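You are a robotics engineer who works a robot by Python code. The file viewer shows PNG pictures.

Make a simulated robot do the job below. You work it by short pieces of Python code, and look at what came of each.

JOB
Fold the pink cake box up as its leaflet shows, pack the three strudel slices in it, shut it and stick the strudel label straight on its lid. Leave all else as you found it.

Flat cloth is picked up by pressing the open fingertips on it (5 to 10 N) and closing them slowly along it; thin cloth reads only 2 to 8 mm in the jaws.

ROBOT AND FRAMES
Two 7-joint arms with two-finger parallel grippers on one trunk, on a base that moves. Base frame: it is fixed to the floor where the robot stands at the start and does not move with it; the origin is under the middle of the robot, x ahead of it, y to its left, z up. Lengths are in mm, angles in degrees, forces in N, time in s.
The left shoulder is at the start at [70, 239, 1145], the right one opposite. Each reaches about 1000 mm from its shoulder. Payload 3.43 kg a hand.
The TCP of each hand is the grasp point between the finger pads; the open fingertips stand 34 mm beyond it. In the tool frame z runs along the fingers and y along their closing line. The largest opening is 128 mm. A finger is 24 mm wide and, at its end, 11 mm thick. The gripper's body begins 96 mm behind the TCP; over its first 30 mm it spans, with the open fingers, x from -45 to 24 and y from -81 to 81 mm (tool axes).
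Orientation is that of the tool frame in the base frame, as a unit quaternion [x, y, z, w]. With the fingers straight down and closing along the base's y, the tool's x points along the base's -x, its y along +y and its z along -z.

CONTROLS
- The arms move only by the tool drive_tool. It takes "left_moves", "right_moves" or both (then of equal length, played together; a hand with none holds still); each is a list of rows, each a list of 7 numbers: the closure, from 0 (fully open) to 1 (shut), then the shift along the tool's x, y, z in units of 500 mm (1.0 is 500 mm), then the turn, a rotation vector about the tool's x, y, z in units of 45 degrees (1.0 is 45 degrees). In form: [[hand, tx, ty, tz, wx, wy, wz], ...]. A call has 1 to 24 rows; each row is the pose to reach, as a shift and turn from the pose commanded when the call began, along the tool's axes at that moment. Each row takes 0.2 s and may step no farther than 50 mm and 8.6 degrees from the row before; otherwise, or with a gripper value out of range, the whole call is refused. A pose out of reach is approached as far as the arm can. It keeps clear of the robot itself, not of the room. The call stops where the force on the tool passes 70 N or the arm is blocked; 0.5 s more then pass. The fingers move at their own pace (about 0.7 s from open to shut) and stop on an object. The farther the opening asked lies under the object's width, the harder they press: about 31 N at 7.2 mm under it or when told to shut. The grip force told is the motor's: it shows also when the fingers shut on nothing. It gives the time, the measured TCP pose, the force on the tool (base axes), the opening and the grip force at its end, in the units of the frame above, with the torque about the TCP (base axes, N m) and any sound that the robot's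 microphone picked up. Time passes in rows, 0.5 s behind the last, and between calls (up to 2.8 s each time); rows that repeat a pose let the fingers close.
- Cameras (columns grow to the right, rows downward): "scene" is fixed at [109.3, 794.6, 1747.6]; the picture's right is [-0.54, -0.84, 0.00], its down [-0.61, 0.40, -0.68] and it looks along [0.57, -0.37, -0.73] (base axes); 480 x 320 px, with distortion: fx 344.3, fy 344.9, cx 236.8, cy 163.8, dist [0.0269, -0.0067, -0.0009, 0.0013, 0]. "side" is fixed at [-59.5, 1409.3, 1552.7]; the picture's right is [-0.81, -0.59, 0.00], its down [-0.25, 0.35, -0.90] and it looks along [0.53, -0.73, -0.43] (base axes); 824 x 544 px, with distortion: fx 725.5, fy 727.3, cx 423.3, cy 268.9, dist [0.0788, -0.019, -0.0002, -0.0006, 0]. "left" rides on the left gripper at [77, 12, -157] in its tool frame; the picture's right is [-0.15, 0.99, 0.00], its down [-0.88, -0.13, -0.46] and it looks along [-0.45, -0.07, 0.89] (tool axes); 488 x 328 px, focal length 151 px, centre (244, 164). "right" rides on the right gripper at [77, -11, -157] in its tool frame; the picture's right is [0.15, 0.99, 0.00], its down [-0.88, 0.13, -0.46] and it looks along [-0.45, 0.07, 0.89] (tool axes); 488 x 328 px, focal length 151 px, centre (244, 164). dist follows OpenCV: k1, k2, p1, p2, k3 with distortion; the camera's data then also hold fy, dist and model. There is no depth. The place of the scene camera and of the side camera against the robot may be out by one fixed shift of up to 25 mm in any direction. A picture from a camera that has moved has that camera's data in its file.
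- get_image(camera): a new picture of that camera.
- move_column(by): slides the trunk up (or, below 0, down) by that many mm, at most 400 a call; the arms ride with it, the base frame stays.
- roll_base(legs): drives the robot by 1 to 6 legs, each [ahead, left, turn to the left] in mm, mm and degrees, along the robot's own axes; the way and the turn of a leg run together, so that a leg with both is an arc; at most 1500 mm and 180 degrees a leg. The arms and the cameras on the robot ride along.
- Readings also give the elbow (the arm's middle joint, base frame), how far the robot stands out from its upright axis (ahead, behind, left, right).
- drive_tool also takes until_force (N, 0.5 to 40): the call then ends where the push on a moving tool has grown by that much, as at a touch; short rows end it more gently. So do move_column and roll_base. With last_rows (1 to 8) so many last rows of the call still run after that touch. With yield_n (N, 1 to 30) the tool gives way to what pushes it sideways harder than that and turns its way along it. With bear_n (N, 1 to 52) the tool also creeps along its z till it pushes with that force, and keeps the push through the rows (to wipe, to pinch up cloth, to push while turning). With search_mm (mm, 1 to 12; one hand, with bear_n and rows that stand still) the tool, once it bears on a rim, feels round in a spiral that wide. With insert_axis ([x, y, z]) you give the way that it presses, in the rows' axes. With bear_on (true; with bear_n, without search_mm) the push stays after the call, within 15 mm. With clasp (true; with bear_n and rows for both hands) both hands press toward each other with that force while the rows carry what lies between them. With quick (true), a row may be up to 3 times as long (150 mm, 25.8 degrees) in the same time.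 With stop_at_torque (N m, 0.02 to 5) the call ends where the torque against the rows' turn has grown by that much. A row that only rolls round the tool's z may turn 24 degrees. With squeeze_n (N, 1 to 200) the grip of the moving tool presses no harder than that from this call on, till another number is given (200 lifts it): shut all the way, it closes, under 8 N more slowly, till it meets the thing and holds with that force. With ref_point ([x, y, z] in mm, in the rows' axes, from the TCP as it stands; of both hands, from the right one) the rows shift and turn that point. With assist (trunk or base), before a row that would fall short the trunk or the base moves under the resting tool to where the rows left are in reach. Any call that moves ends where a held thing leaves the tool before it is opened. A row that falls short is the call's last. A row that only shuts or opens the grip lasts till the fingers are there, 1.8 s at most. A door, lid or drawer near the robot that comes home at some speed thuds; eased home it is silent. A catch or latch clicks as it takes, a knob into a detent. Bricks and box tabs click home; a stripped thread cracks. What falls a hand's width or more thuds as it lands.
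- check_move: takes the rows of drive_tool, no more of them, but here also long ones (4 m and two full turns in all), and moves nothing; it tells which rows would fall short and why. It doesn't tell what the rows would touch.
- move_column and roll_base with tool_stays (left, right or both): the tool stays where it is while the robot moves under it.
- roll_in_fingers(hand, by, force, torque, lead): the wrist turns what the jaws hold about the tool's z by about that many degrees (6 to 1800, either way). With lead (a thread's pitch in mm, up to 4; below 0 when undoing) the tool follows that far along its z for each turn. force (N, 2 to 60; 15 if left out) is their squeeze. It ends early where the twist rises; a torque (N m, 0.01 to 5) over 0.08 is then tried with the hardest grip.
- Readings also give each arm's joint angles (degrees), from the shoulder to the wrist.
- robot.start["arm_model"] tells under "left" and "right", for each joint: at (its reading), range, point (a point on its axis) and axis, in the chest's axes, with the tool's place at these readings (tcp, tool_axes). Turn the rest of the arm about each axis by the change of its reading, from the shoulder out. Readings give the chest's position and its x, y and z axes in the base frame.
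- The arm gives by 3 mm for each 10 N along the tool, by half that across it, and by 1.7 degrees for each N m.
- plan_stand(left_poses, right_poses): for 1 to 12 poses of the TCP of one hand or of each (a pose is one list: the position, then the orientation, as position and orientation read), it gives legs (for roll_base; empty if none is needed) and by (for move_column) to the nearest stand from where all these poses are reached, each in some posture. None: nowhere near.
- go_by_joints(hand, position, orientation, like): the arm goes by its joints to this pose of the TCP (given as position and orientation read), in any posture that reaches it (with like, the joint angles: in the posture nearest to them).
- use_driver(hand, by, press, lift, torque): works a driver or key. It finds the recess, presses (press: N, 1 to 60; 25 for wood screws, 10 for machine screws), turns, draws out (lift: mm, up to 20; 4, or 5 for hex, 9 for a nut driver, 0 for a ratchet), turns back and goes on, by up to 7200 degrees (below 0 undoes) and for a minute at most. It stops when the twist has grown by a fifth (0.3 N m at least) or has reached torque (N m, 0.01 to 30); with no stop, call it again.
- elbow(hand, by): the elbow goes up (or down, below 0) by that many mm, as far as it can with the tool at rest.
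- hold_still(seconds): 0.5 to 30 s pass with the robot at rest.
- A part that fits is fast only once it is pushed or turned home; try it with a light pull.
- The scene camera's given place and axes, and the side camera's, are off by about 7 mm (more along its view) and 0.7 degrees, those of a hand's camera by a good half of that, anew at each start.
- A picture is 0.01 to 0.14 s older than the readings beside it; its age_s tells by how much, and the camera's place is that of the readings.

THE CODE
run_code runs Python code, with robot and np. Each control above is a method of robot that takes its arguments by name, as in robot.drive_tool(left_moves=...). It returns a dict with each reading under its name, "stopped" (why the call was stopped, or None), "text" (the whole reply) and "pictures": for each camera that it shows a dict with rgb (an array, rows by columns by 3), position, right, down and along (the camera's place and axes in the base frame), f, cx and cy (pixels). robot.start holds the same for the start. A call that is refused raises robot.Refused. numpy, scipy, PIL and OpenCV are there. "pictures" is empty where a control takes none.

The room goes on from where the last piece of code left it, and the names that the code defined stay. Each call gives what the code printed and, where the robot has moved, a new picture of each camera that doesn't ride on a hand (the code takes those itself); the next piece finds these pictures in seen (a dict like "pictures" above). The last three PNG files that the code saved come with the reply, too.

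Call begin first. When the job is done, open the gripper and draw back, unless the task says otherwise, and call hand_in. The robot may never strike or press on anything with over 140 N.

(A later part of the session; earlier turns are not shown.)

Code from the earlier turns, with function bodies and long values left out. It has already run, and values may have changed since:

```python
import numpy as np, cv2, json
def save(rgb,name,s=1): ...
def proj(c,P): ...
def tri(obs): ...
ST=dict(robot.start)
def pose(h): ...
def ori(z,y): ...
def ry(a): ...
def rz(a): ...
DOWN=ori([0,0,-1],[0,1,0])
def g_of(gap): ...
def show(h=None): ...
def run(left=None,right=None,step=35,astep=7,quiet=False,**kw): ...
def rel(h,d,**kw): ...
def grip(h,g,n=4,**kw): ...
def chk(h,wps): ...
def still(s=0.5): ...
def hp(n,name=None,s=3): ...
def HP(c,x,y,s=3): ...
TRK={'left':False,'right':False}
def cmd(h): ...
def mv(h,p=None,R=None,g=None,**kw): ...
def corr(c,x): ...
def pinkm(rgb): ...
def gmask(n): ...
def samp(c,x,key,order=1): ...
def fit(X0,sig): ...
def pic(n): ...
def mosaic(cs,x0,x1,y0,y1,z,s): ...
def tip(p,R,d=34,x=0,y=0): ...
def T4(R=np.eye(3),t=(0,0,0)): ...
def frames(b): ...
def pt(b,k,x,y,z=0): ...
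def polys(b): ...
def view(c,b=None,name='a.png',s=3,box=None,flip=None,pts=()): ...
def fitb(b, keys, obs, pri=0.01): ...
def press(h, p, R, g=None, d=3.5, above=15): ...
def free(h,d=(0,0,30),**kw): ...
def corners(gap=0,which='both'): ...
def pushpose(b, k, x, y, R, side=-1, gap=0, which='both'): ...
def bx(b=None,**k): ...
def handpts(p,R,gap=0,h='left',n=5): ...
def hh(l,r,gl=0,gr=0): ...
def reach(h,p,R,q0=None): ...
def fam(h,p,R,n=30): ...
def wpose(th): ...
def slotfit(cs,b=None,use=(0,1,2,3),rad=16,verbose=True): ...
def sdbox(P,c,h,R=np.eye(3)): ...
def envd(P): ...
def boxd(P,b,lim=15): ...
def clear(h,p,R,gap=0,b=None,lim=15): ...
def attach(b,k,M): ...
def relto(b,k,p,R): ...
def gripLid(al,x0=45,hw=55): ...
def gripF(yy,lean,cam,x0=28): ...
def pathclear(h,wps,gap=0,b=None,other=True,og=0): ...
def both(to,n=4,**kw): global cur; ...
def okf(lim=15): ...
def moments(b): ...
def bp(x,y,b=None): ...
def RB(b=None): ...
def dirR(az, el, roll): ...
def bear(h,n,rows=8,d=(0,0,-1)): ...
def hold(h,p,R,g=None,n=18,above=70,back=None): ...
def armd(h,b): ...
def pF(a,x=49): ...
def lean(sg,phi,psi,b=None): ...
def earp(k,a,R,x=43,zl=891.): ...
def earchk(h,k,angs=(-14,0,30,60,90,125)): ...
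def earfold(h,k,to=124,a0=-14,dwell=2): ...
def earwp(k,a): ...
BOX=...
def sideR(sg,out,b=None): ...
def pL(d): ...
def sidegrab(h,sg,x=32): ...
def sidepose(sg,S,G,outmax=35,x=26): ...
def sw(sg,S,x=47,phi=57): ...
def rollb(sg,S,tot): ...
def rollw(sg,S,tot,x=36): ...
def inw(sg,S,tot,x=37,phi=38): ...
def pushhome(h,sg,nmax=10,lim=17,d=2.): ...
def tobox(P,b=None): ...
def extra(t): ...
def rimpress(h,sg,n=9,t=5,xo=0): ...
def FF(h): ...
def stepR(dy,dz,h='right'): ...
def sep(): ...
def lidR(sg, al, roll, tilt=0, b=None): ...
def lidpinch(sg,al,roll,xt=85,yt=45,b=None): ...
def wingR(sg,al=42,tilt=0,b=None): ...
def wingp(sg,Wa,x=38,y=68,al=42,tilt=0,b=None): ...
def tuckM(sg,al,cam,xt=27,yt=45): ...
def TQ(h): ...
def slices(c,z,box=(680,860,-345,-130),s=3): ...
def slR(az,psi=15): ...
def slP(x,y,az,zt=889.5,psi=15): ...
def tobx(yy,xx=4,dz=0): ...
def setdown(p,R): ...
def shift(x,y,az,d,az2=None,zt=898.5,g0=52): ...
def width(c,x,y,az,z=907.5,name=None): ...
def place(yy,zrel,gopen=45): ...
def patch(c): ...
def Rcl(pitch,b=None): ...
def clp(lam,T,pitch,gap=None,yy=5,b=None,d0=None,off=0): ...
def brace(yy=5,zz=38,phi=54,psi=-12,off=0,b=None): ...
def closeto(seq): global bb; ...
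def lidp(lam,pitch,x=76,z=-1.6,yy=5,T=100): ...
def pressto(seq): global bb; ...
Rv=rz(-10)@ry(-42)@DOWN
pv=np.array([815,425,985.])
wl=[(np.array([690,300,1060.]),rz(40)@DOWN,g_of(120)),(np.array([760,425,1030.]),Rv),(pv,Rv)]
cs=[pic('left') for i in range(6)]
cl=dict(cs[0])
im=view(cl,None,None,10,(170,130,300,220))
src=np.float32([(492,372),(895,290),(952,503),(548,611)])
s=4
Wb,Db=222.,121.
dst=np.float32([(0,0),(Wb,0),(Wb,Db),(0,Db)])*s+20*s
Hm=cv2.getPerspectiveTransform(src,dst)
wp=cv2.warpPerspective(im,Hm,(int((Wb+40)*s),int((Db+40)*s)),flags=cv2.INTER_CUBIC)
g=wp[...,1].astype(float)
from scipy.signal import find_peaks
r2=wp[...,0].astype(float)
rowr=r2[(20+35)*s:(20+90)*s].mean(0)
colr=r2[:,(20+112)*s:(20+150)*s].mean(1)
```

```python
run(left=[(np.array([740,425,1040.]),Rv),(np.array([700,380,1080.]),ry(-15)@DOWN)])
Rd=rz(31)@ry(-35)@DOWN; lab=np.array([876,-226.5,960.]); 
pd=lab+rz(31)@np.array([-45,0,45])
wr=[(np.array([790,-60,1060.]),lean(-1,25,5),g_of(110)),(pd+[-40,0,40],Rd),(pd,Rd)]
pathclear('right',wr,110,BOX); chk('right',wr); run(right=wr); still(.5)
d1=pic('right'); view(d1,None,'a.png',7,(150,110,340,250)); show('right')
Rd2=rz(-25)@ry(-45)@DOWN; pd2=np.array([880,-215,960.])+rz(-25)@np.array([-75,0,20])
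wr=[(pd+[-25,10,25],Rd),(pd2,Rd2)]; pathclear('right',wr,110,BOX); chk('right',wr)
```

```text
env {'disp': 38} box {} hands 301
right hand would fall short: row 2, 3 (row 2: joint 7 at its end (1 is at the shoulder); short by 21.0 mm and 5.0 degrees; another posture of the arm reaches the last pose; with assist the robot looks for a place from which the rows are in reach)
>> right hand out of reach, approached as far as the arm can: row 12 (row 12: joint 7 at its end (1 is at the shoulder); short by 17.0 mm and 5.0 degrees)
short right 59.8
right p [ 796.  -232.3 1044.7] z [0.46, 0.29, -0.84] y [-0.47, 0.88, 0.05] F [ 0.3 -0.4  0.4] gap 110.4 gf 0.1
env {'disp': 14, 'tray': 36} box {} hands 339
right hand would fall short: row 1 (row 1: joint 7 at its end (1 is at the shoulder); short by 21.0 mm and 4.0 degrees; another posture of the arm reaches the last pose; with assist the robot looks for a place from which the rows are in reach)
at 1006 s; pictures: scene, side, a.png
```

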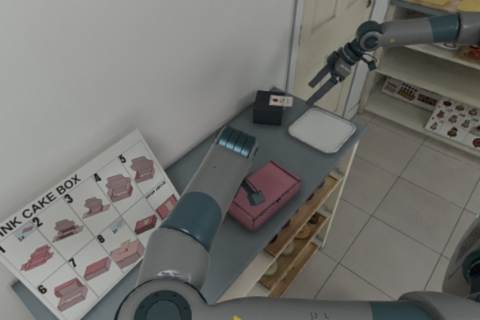

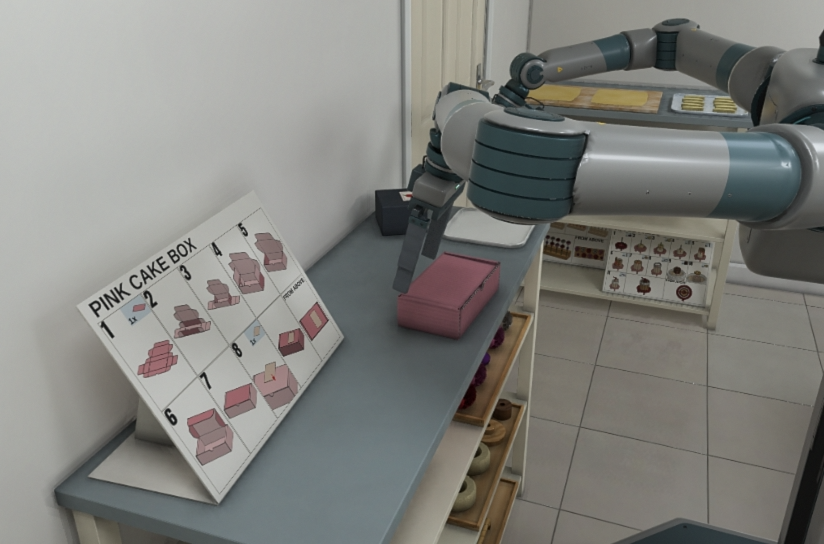

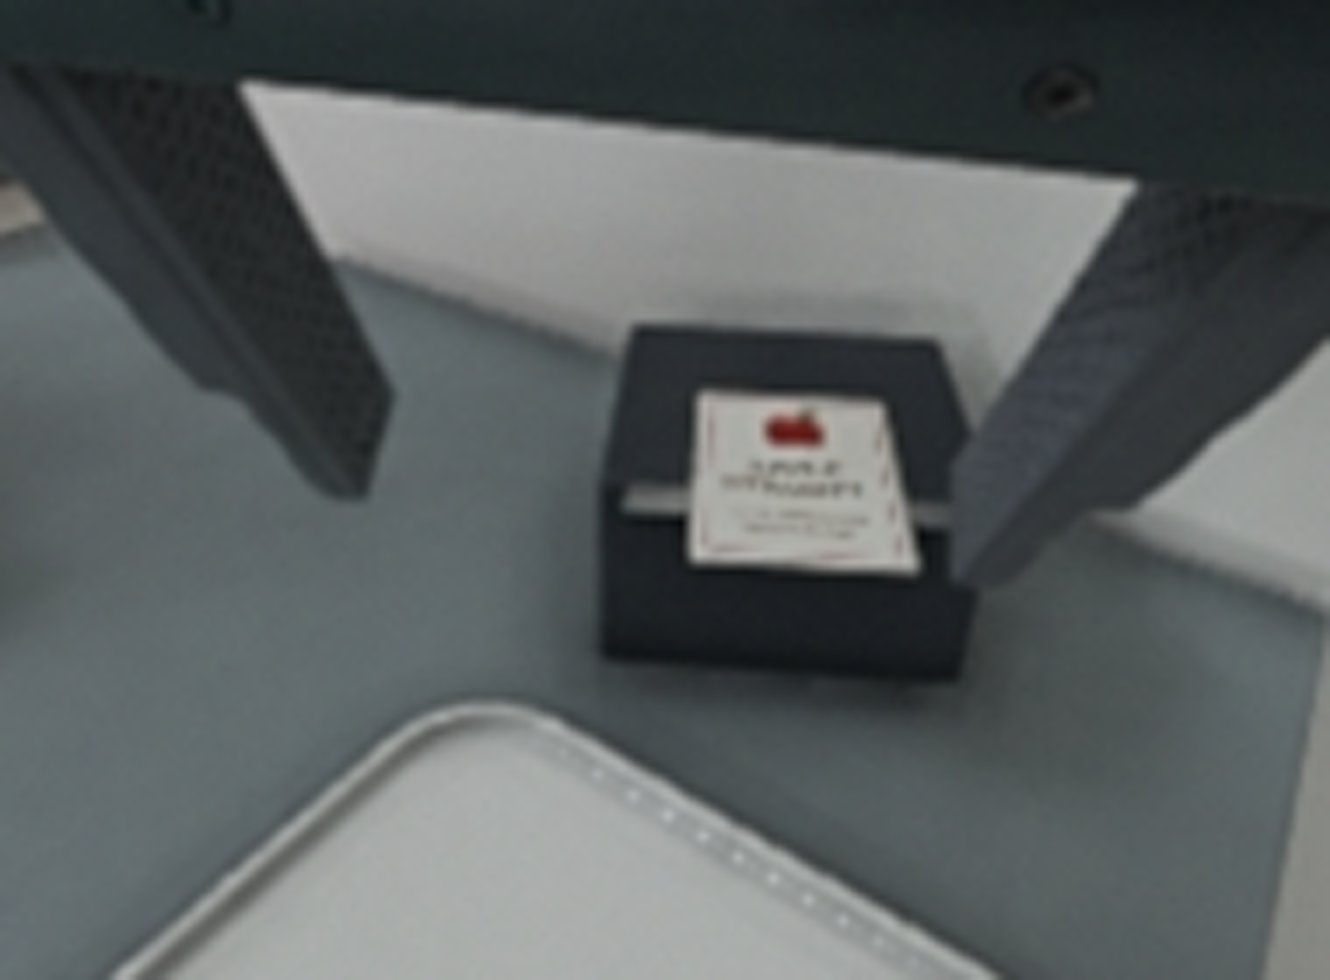

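```python
def labR(az,el): 
    z=np.array([np.cos(np.radians(az))*np.cos(np.radians(el)),np.sin(np.radians(az))*np.cos(np.radians(el)),-np.sin(np.radians(el))]); return ori(z,[0,0,1])
print(ST['right_joint angles'])
ul=rz(31)[:,0]; Rg=labR(31,13); tg=lab+ul*17; pg=tip(tg,Rg)
wr=[(np.array([780,-250,1050.]),rz(31)@ry(-45)@DOWN@rz(45),g_of(40)),(pg-ul*85+[0,0,45],labR(31,25)),(pg-ul*75+[0,0,15],Rg)]
print(wr[0][1][:,0],Rg[:,0])
pathclear('right',wr,60,BOX); chk('right',wr+[(pg,Rg)]); q=reach('right',pg,Rg); print(clear('right',pg,Rg,20))
Rl=rz(-35)@ry(-12)@DOWN; pl=np.array([872,-165,1030.])
print(hh((pl,Rl),wr[-1][:2],120,40),hh((pl,Rl),(pg,Rg),120,40),clear('left',pl,Rl,120)); reach('left',pl,Rl);
```

```text
[98.0, 63.5, -104.8, 98.4, -88.9, 48.8, -172.3]
[-0.8  0.3 -0.5] [-0.5  0.9  0. ]
env {'tray': 14} box {} hands 483
every row is in reach
right err 0.0 q [  39.7   57.5  -52.2   85.   -45.8   11.1 -160.3] margin 12 elbow [ 345.2 -440.8 1087.1]
({'table': 30, 'disp': -1, 'tray': -1}, None)
19.1 1.3 ({'disp': 38}, None)
left err 54.7 q [  87.6  -23.   -90.    31.4  -97.6   63.2 -159.3] margin 0 elbow [ 553.1  187.3 1253.1]
at 1006 s; pictures: scene, side
```

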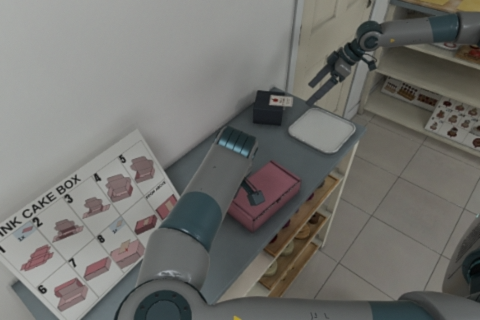

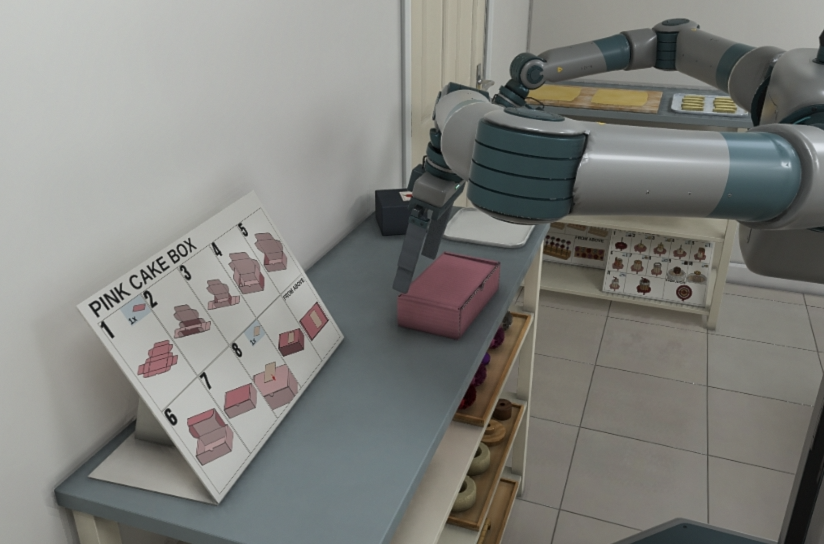

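```python
run(right=wr,step=25); still(.5); print(ST['right_joint angles'])
Rl=rz(-62)@ry(-35)@DOWN; pl=np.array([850,-60,1030.])
wl=[(np.array([760,170,1090.]),rz(-30)@ry(-20)@DOWN),(pl,Rl)]
pathclear('left',wl,120,BOX,og=40); r=chk('left',wl)
if 'every row' in r['text']: run(left=wl); still(.5)
d2=pic('right'); d3=pic('left'); view(d2,None,'a.png',7,(150,110,340,250)); view(d3,None,'b.png',7,(150,100,340,240)); show()
```

```text
[25.6, 65.7, -40.0, 94.3, -38.7, 11.5, -166.8]
env {} box {} hands 129
left hand would fall short: row 2 (row 2: joint 7 at its end (1 is at the shoulder); short by 23.0 mm and 3.0 degrees; another posture of the arm reaches the last pose; with assist the robot looks for a place from which the rows are in reach)
left p [ 702.   378.7 1082.2] z [0.26, 0.0, -0.96] y [-0.0, 1.0, 0.0] F [ 0.7  0.1 -0.2] gap 119.8 gf 0.0
right p [ 798.2 -274.7  984.2] z [0.84, 0.5, -0.22] y [0.19, 0.12, 0.98] F [ 0.6  0.3 -0.1] gap 39.7 gf 0.0
at 1012 s; pictures: scene, side, a.png, b.png
```

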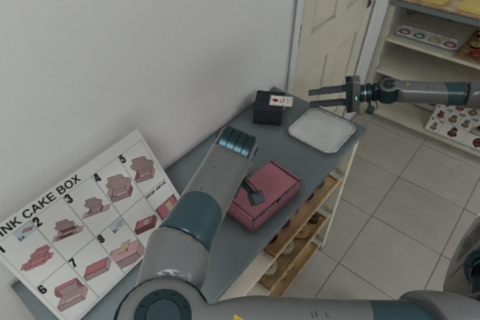

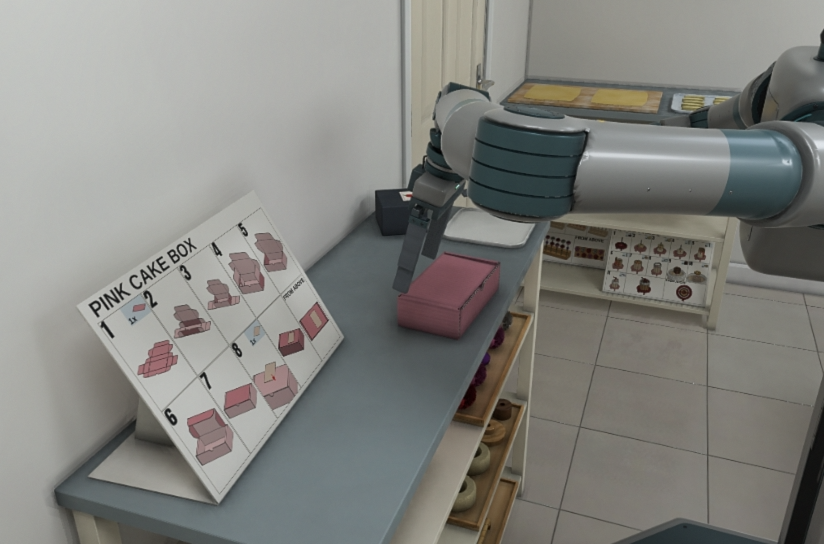

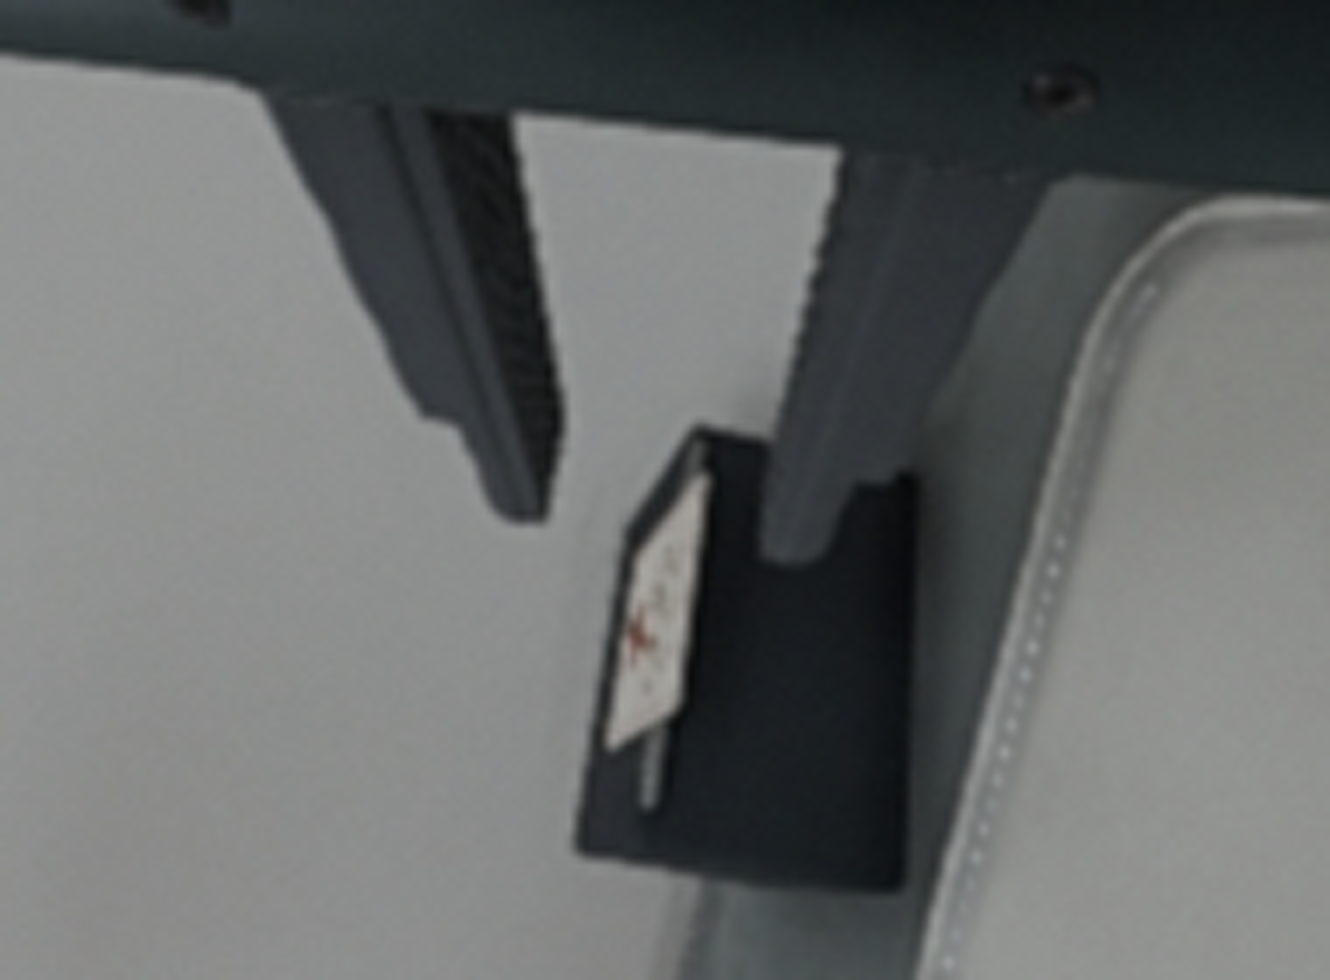

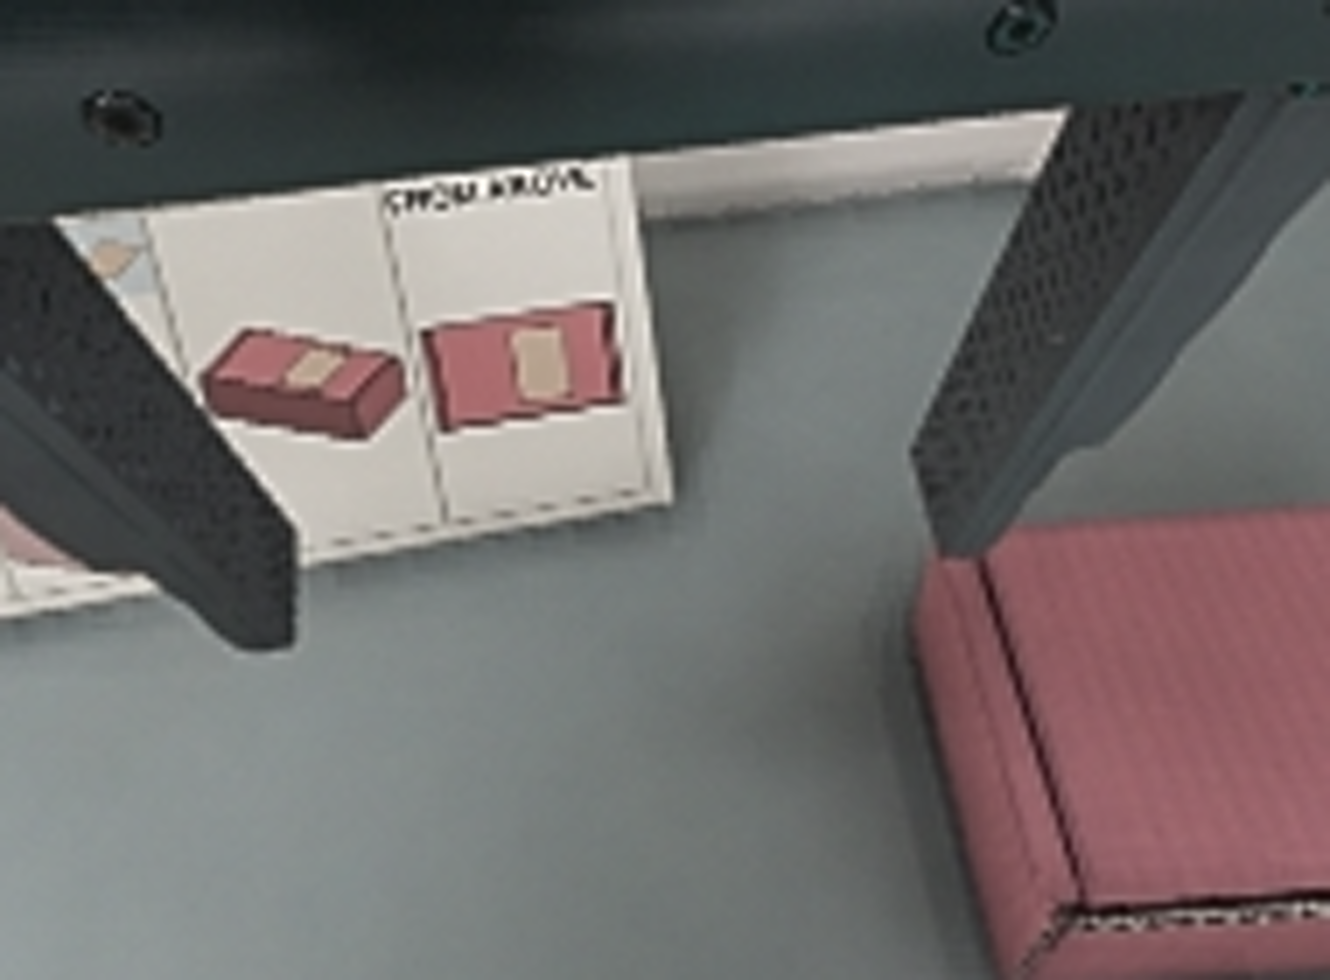

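```python
for Rl,pl in [(lean(1,35,25),np.array([860,-60,1020.])),(lean(1,30,15),np.array([850,-50,1020.])),(sideR(1,55),np.array([860,-90,1020.]))]:
    wl=[(np.array([760,200,1080.]),lean(1,15,15)),(pl,Rl)]
    r=chk('left',wl)
    if 'every row' in r['text']:
        pathclear('left',wl,120,BOX,og=40); print(hh((pl,Rl),(pg,Rg),120,30)); run(left=wl); still(.5); break
d3=pic('left'); LC=np.array([(860,-201,960),(892,-252,960),(965,-209,960),(932,-157,960.)])
uv=np.array([487,327])-proj(d3,LC.mean(0))[0]; print(uv); bx3=(int(max(0,uv[0]-60)),int(max(0,uv[1]-50)),int(min(488,uv[0]+60)),int(min(328,uv[1]+50)))
view(d3,None,'a.png',9,bx3); view(d3,None,'b.png',3,pts=LC); show()
```

```text
every row is in reach
env {} box {} hands 115
86.5
[277. 189.]
left p [ 857.3  -61.9 1019.8] z [0.38, -0.56, -0.74] y [0.07, 0.82, -0.57] F [-0.8 -0.4  0. ] gap 119.8 gf 0.0
right p [ 799.5 -274.   983.8] z [0.84, 0.5, -0.22] y [0.19, 0.11, 0.98] F [-0.4 -0.6 -0.4] gap 39.7 gf 0.1
at 1017 s; pictures: scene, side, a.png, b.png
```

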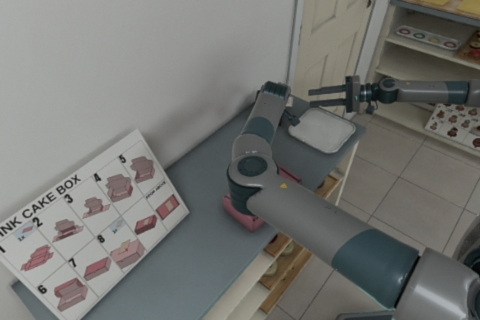

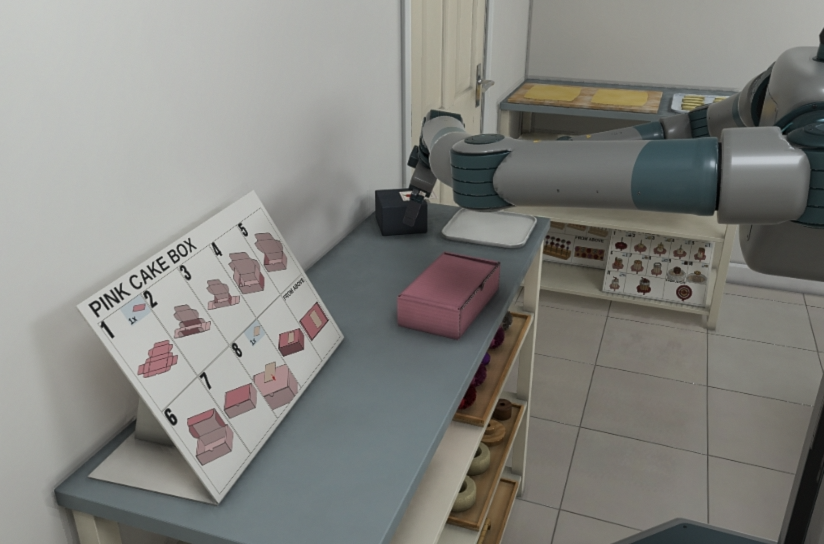

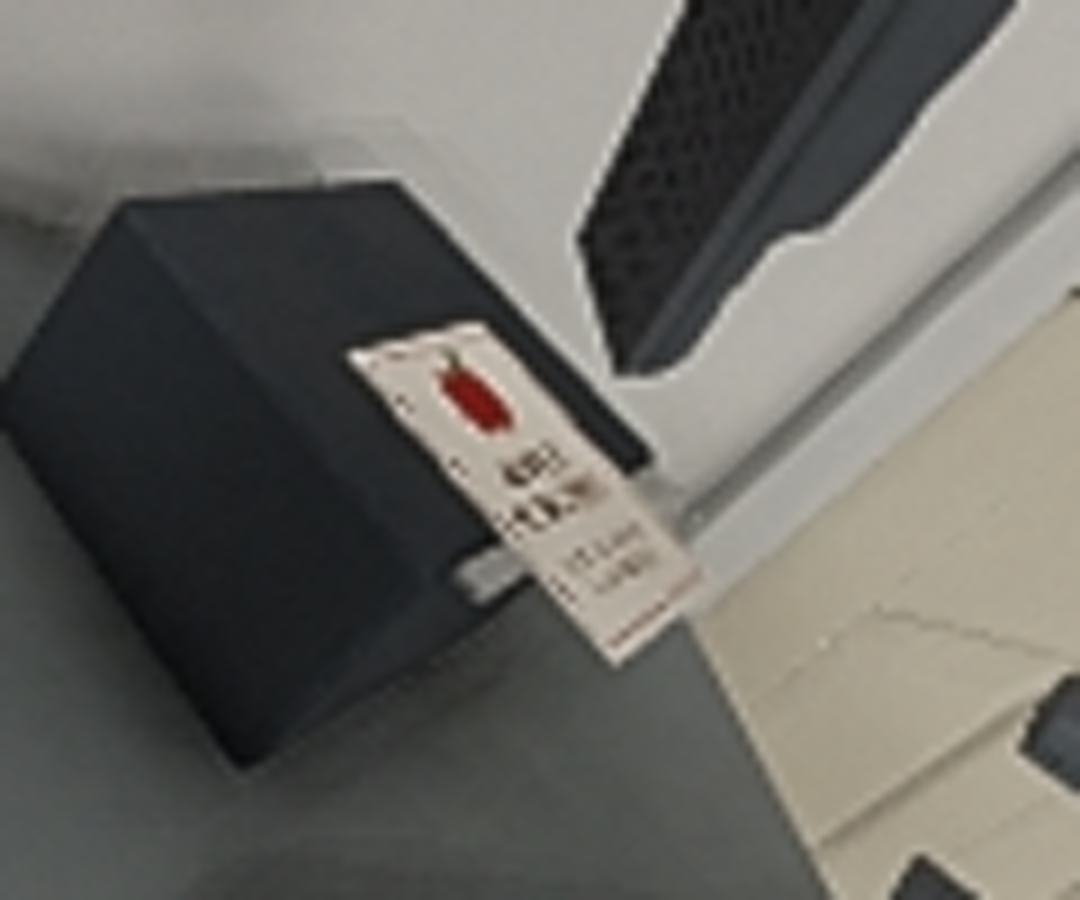

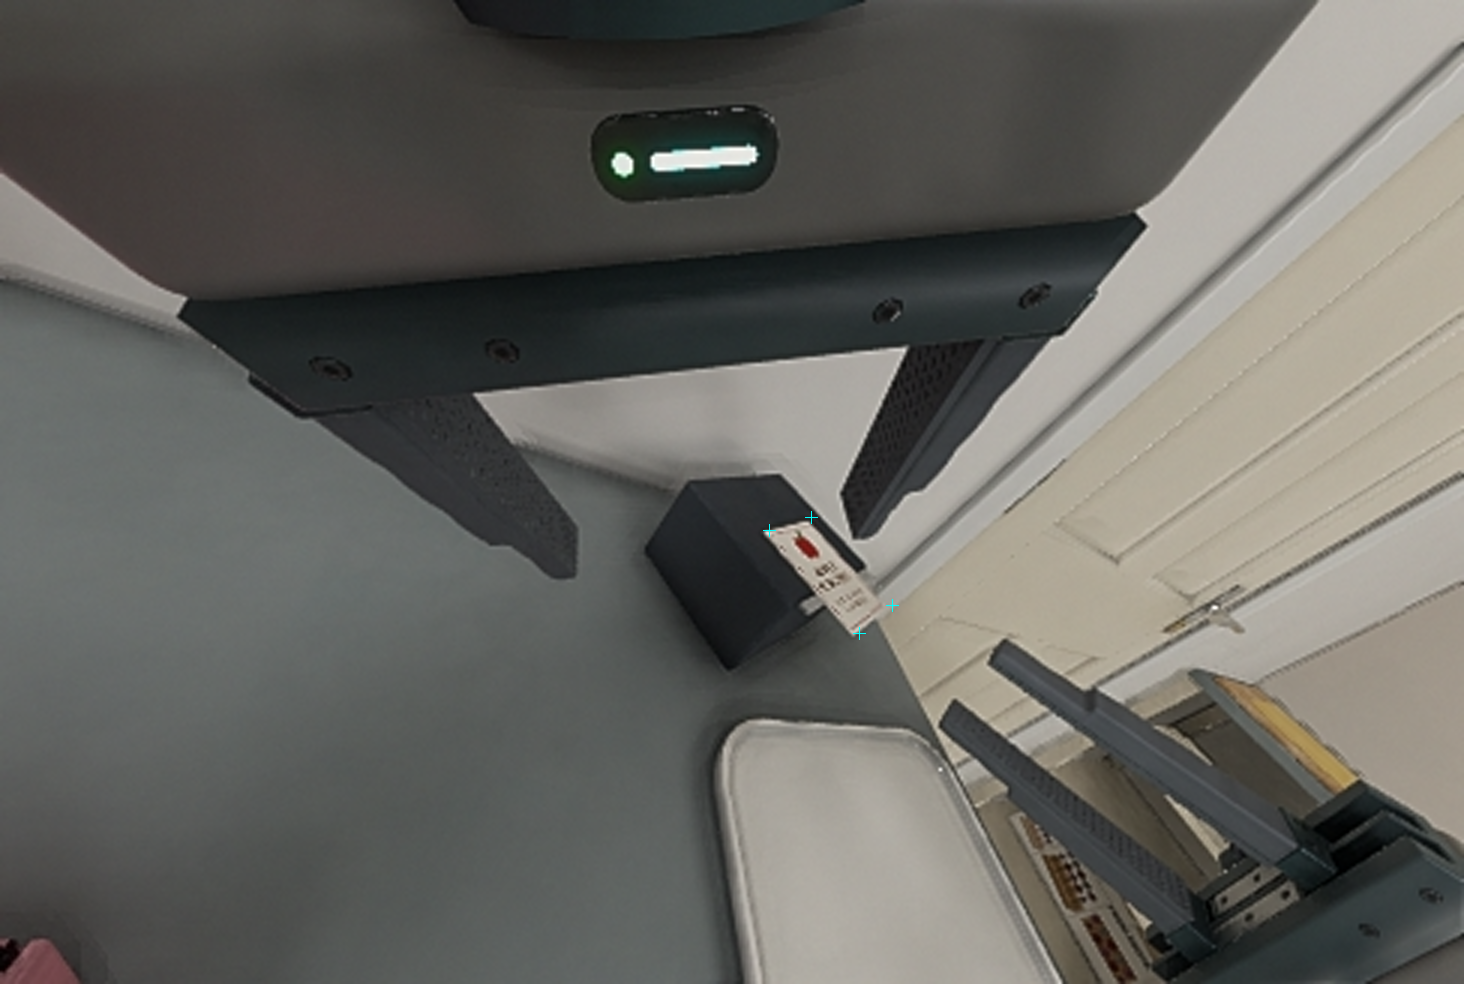

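```python
view(d1,None,None,7,(150,110,340,250)); view(d2,None,None,7,(150,110,340,250)); view(d3,None,None,9,bx3)
a,b_,c_=d1['back'],d2['back'],d3['back']
O={'NL':[a(690,563),b_(684,706),c_(617,665)],'NR':[a(920,573),b_(710,472),c_(712,580)],'FR':[a(885,400),b_(634,557),c_(480,318)],'FL':[a(698,391),b_(606,752),c_(345,353)],'barL':[a(622,508),b_(653,808),c_(478,602)]}
PT={}
for k,o in O.items(): PT[k],e=tri(o); print(k,PT[k],e)
LC=np.array([PT[k] for k in ('NL','NR','FR','FL')]); near=(LC[0]+LC[1])/2; far=(LC[2]+LC[3])/2
print('len',np.linalg.norm(far-near),'wid',np.linalg.norm(LC[0]-LC[1]),np.linalg.norm(LC[2]-LC[3]),'az',np.degrees(np.arctan2(*(far-near)[[1,0]])),'near',near,'overhang',(PT['barL']-near)@(far-near)/np.linalg.norm(far-near))
```

```text
NL [ 861.4 -201.2  953.5] [1.1, 1.5, 1.7]
NR [ 894.4 -252.7  953.2] [0.1, 0.8, 0.7]
FR [ 967.5 -209.4  956.1] [1.4, 1.1, 0.6]
FL [ 935.1 -155.5  955.4] [1.3, 1.1, 0.5]
barL [ 872.  -170.5  951.8] [1.0, 1.1, 1.2]
len 85.89334479799138 wid 61.22441413279176 62.93117337616524 az 31.229221465870395 near [ 877.9 -227.   953.4] overhang 24.18328733033348
at 1017 s; pictures: none, as the robot has not moved
```

```python
azl=31.3; ul=rz(azl)[:,0]; Rg=labR(azl,13); tg=near+ul*17; tg[2]=955.; pg=tip(tg,Rg)
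TRK['right']=False
wr=[(pg-ul*35+[0,0,2],Rg,g_of(28)),(pg,Rg)]; chk('right',wr)
run(right=wr[:1],step=10); still(.5); show('right')
r=run(right=wr[1:],step=4,until_force=3); still(.5); show('right'); print(pose('right')[0]-pg,ST['right_joint angles'])
cr=pic('right'); cl=pic('left'); view(cr,None,'a.png',7,(150,110,340,250)); view(cl,None,'b.png',7,(217,139,407,289))
```

```text
every row is in reach
right p [ 833.6 -254.   964.3] z [0.83, 0.51, -0.23] y [0.2, 0.12, 0.97] F [ 0.3 -0.2 -1. ] gap 27.5 gf 0.1
right p [ 865.  -235.7  963.8] z [0.83, 0.51, -0.23] y [0.19, 0.12, 0.97] F [0.2 0.6 0. ] gap 27.5 gf 0.1
[ 0.9 -0.3  1.2] [34.7, 55.0, -43.8, 84.5, -57.9, 14.7, -152.3]
at 1022 s; pictures: scene, side, a.png, b.png
```

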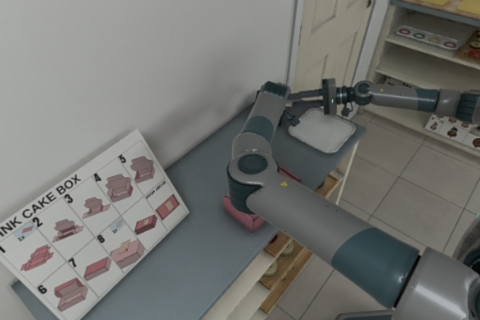

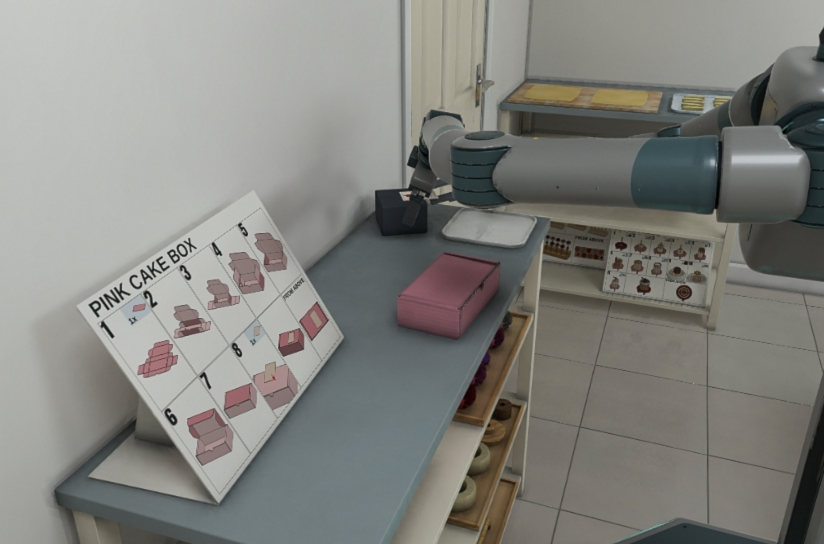

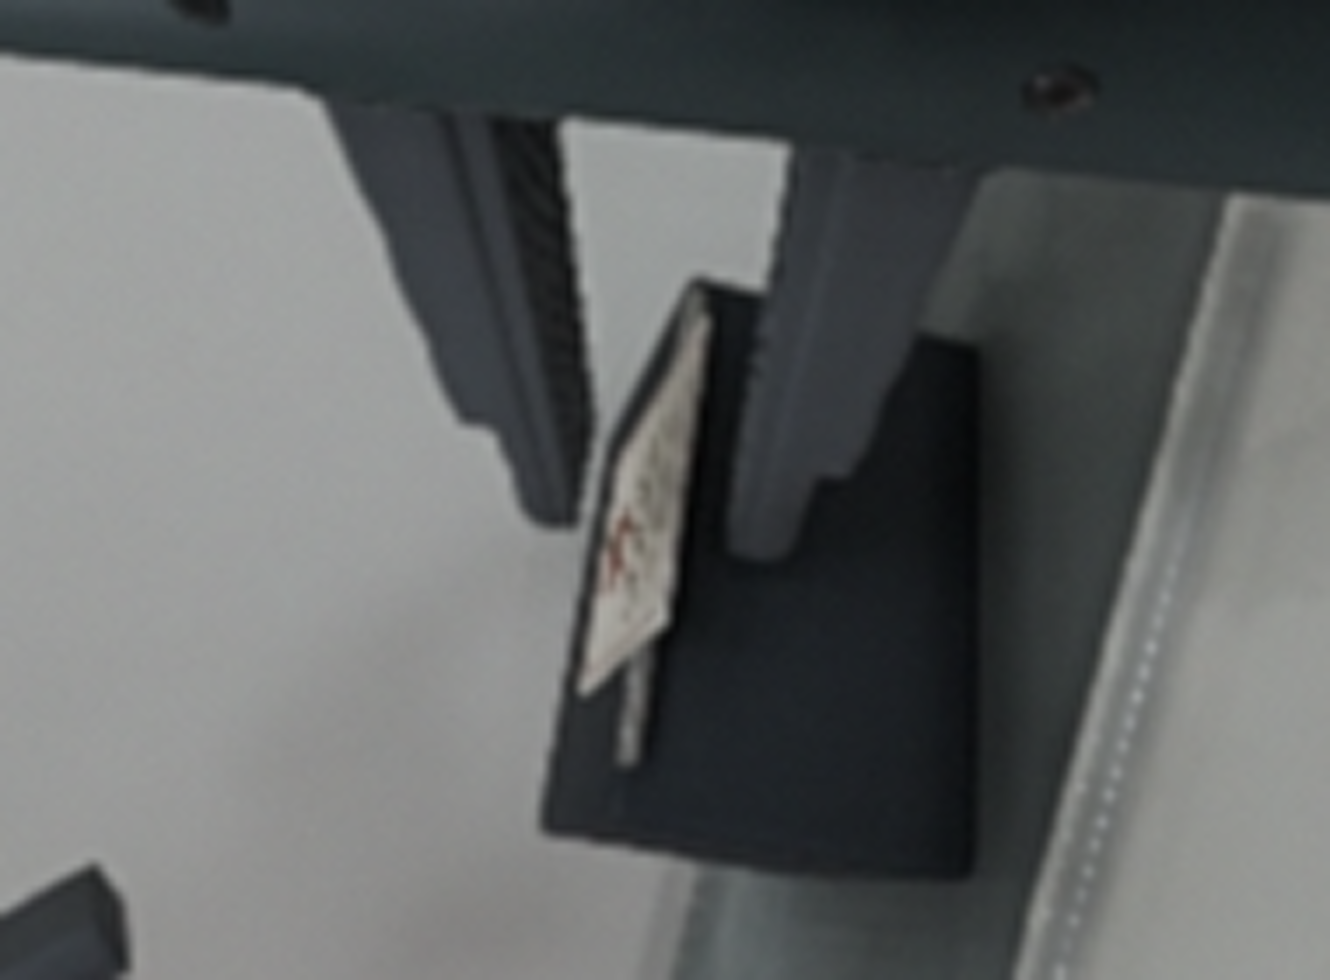

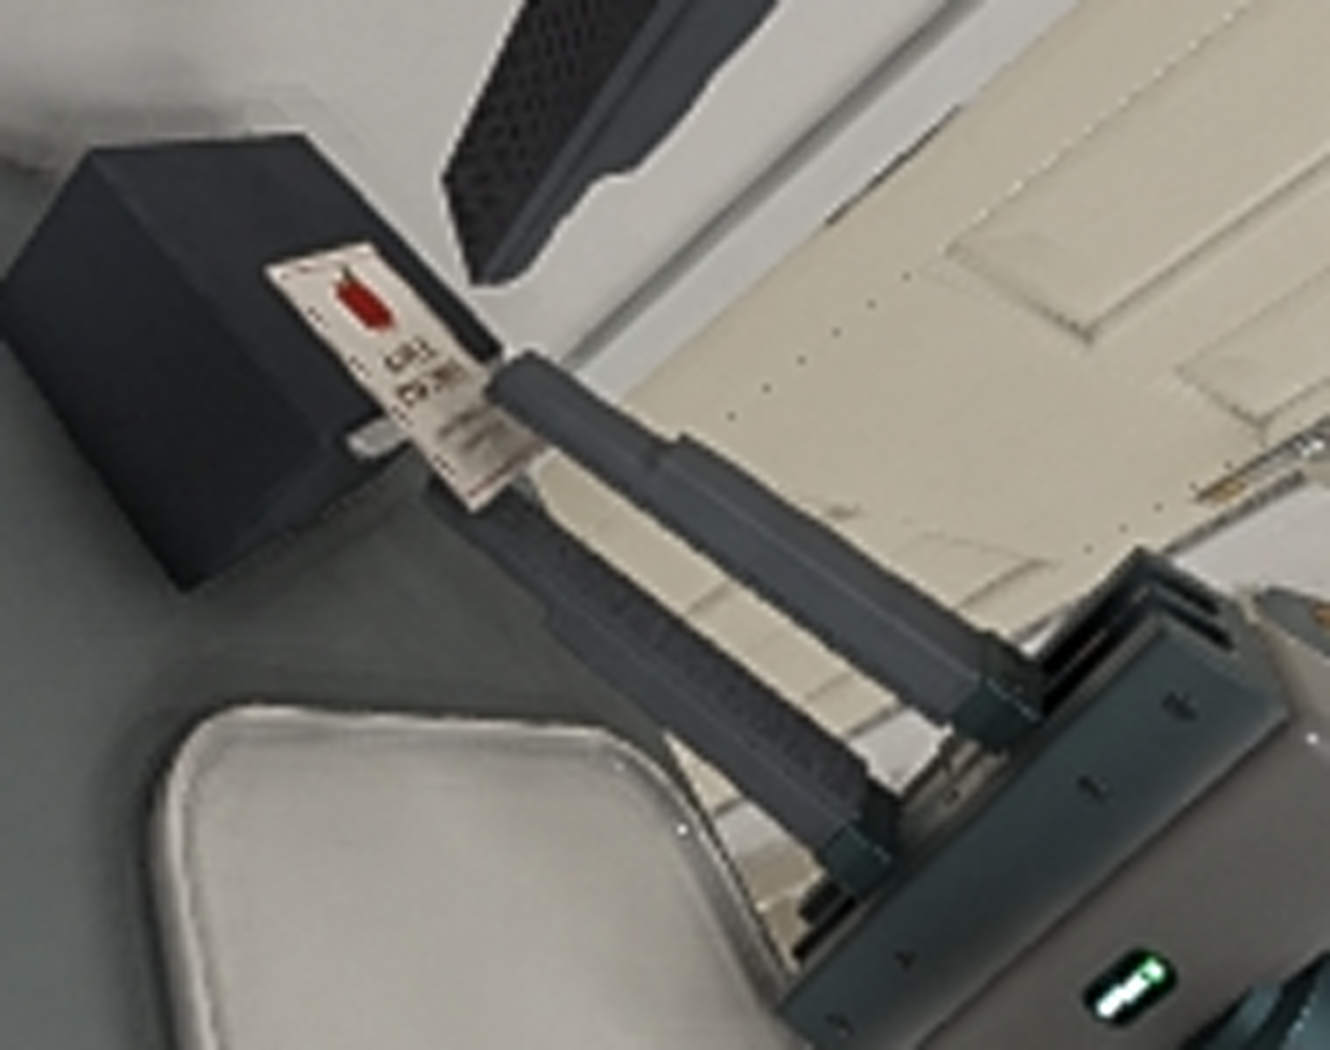

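```python
TRK['right']=True
grip('right',g_of(12),3,squeeze_n=15); show('right')
r=grip('right',1.0,7,squeeze_n=15); still(.5); show('right'); print(extra(r['text']),TQ('right'))
cr=pic('right'); cl=pic('left'); view(cr,None,'a.png',7,(150,110,340,250)); view(cl,None,'b.png',7,(217,139,407,289))
```

```text
right p [ 864.  -234.1  964.1] z [0.83, 0.51, -0.22] y [0.19, 0.12, 0.97] F [ 0.2 -0.5  0.6] gap 12.4 gf 0.0
short right 5.4
right p [ 866.3 -236.   967.6] z [0.84, 0.51, -0.2] y [0.17, 0.11, 0.98] F [-0.  -0.5  4.9] gap 0.4 gf 26.3
[] [ 0.3 -0.5  0. ]
at 1025 s; pictures: scene, side, a.png, b.png
```

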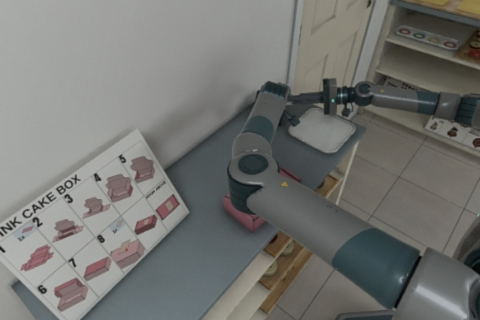

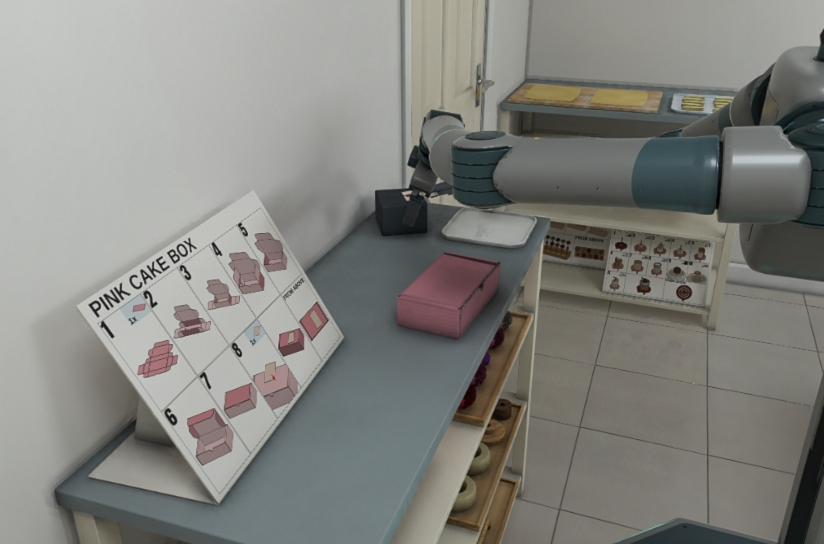

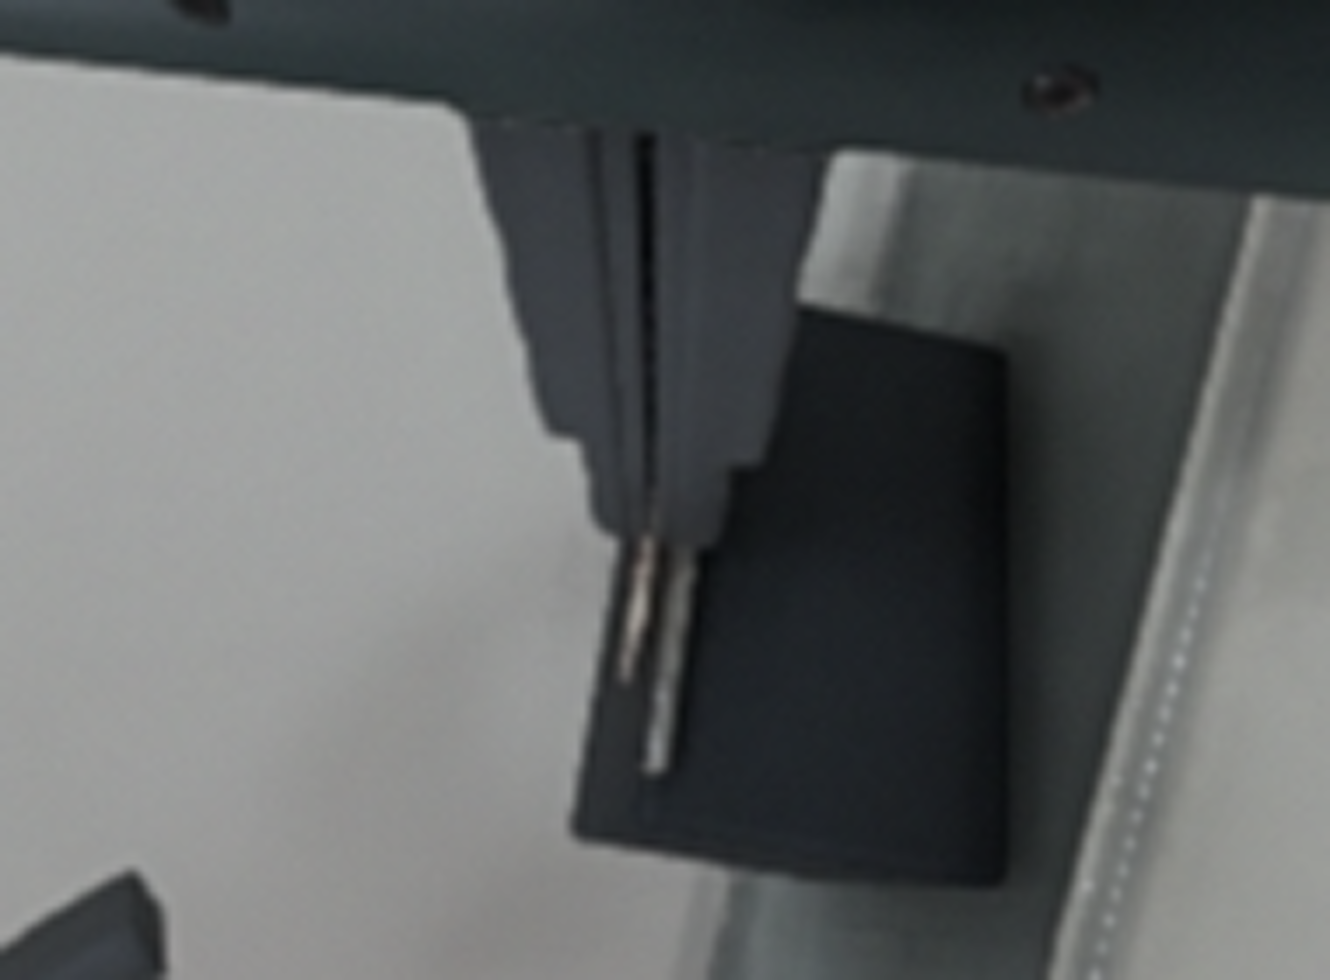

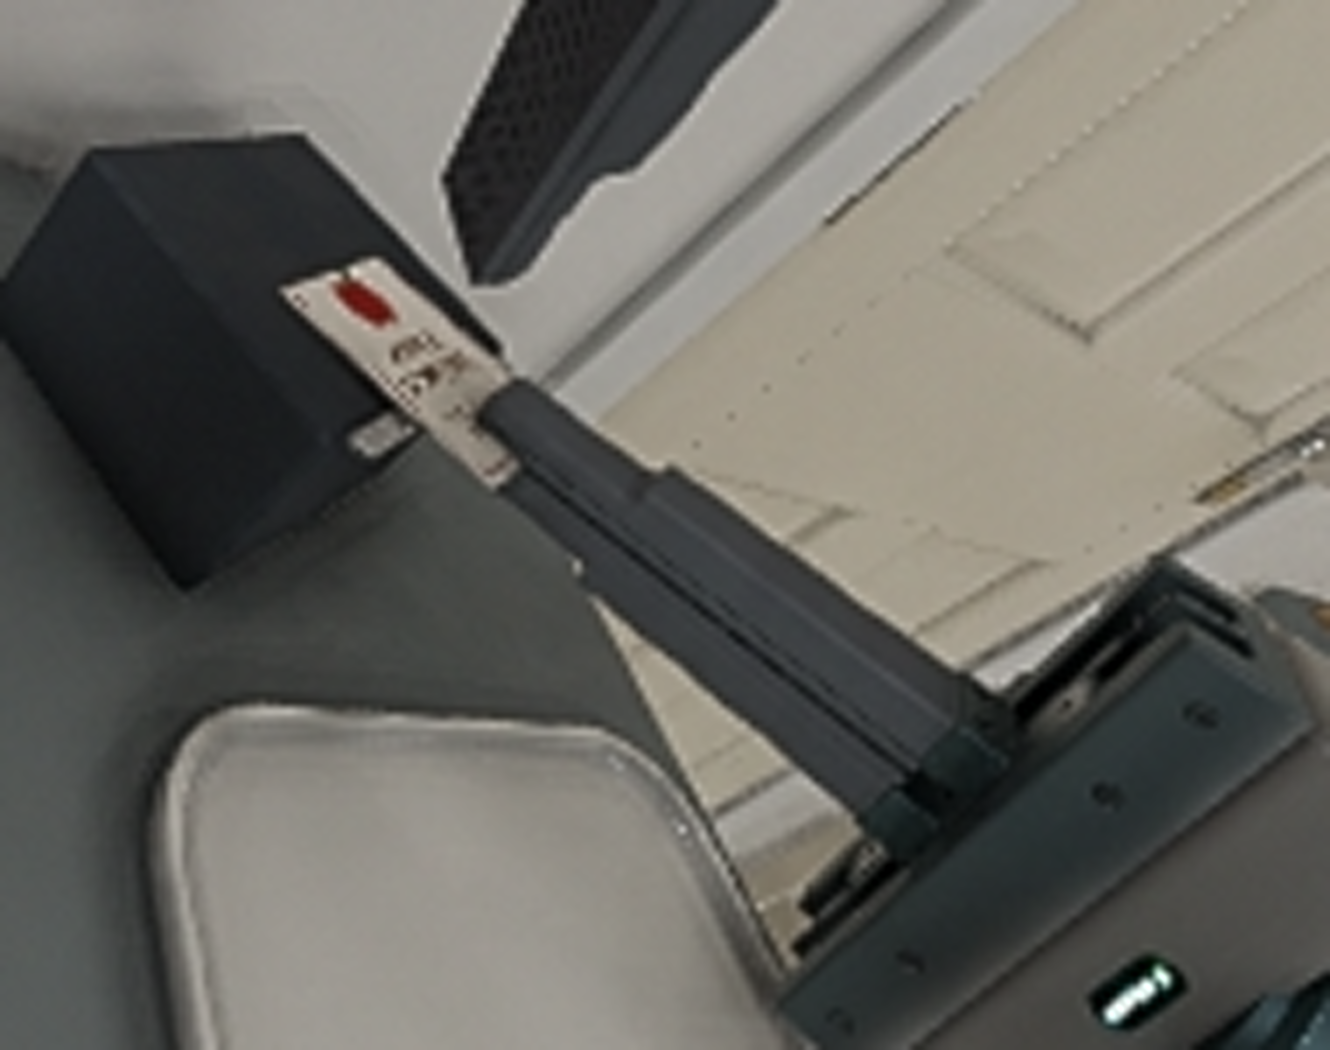

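```python
for i in range(5):
    r=run(right=[(cmd('right')[0]+[0,0,4],None)]*2,quiet=True); print(np.round(pose('right')[0],1),FF('right'),ST['right_finger_gap'],extra(r['text']))
    if FF('right')[2]<-6: break
if FF('right')[2]>-3: r=rel('right',-ul*10+[0,0,25],step=5); still(.5)
show('right'); cr=pic('right'); cl=pic('left'); view(cr,None,'a.png',7,(150,110,340,250)); view(cl,None,'b.png',7,(217,139,407,289))
```

```text
[ 864.6 -235.   970.1] [ 0.1 -0.1  5.7] 0.0 []
[ 865.  -233.6  974.4] [ 0.2 -0.4  3.6] 0.0 []
[ 863.5 -235.9  976.3] [0.1 0.2 0.7] 0.0 []
[ 864.  -233.4  979.9] [ 0.4 -0.   0. ] 0.0 []
[ 864.6 -235.1  983.1] [ 0.  -0.2 -0.1] 0.0 []
right p [ 856.2 -240.5 1007.7] z [0.83, 0.51, -0.22] y [0.19, 0.12, 0.98] F [ 0.1  1.  -1.1] gap 0.0 gf 23.1
at 1031 s; pictures: scene, side, a.png, b.png
```

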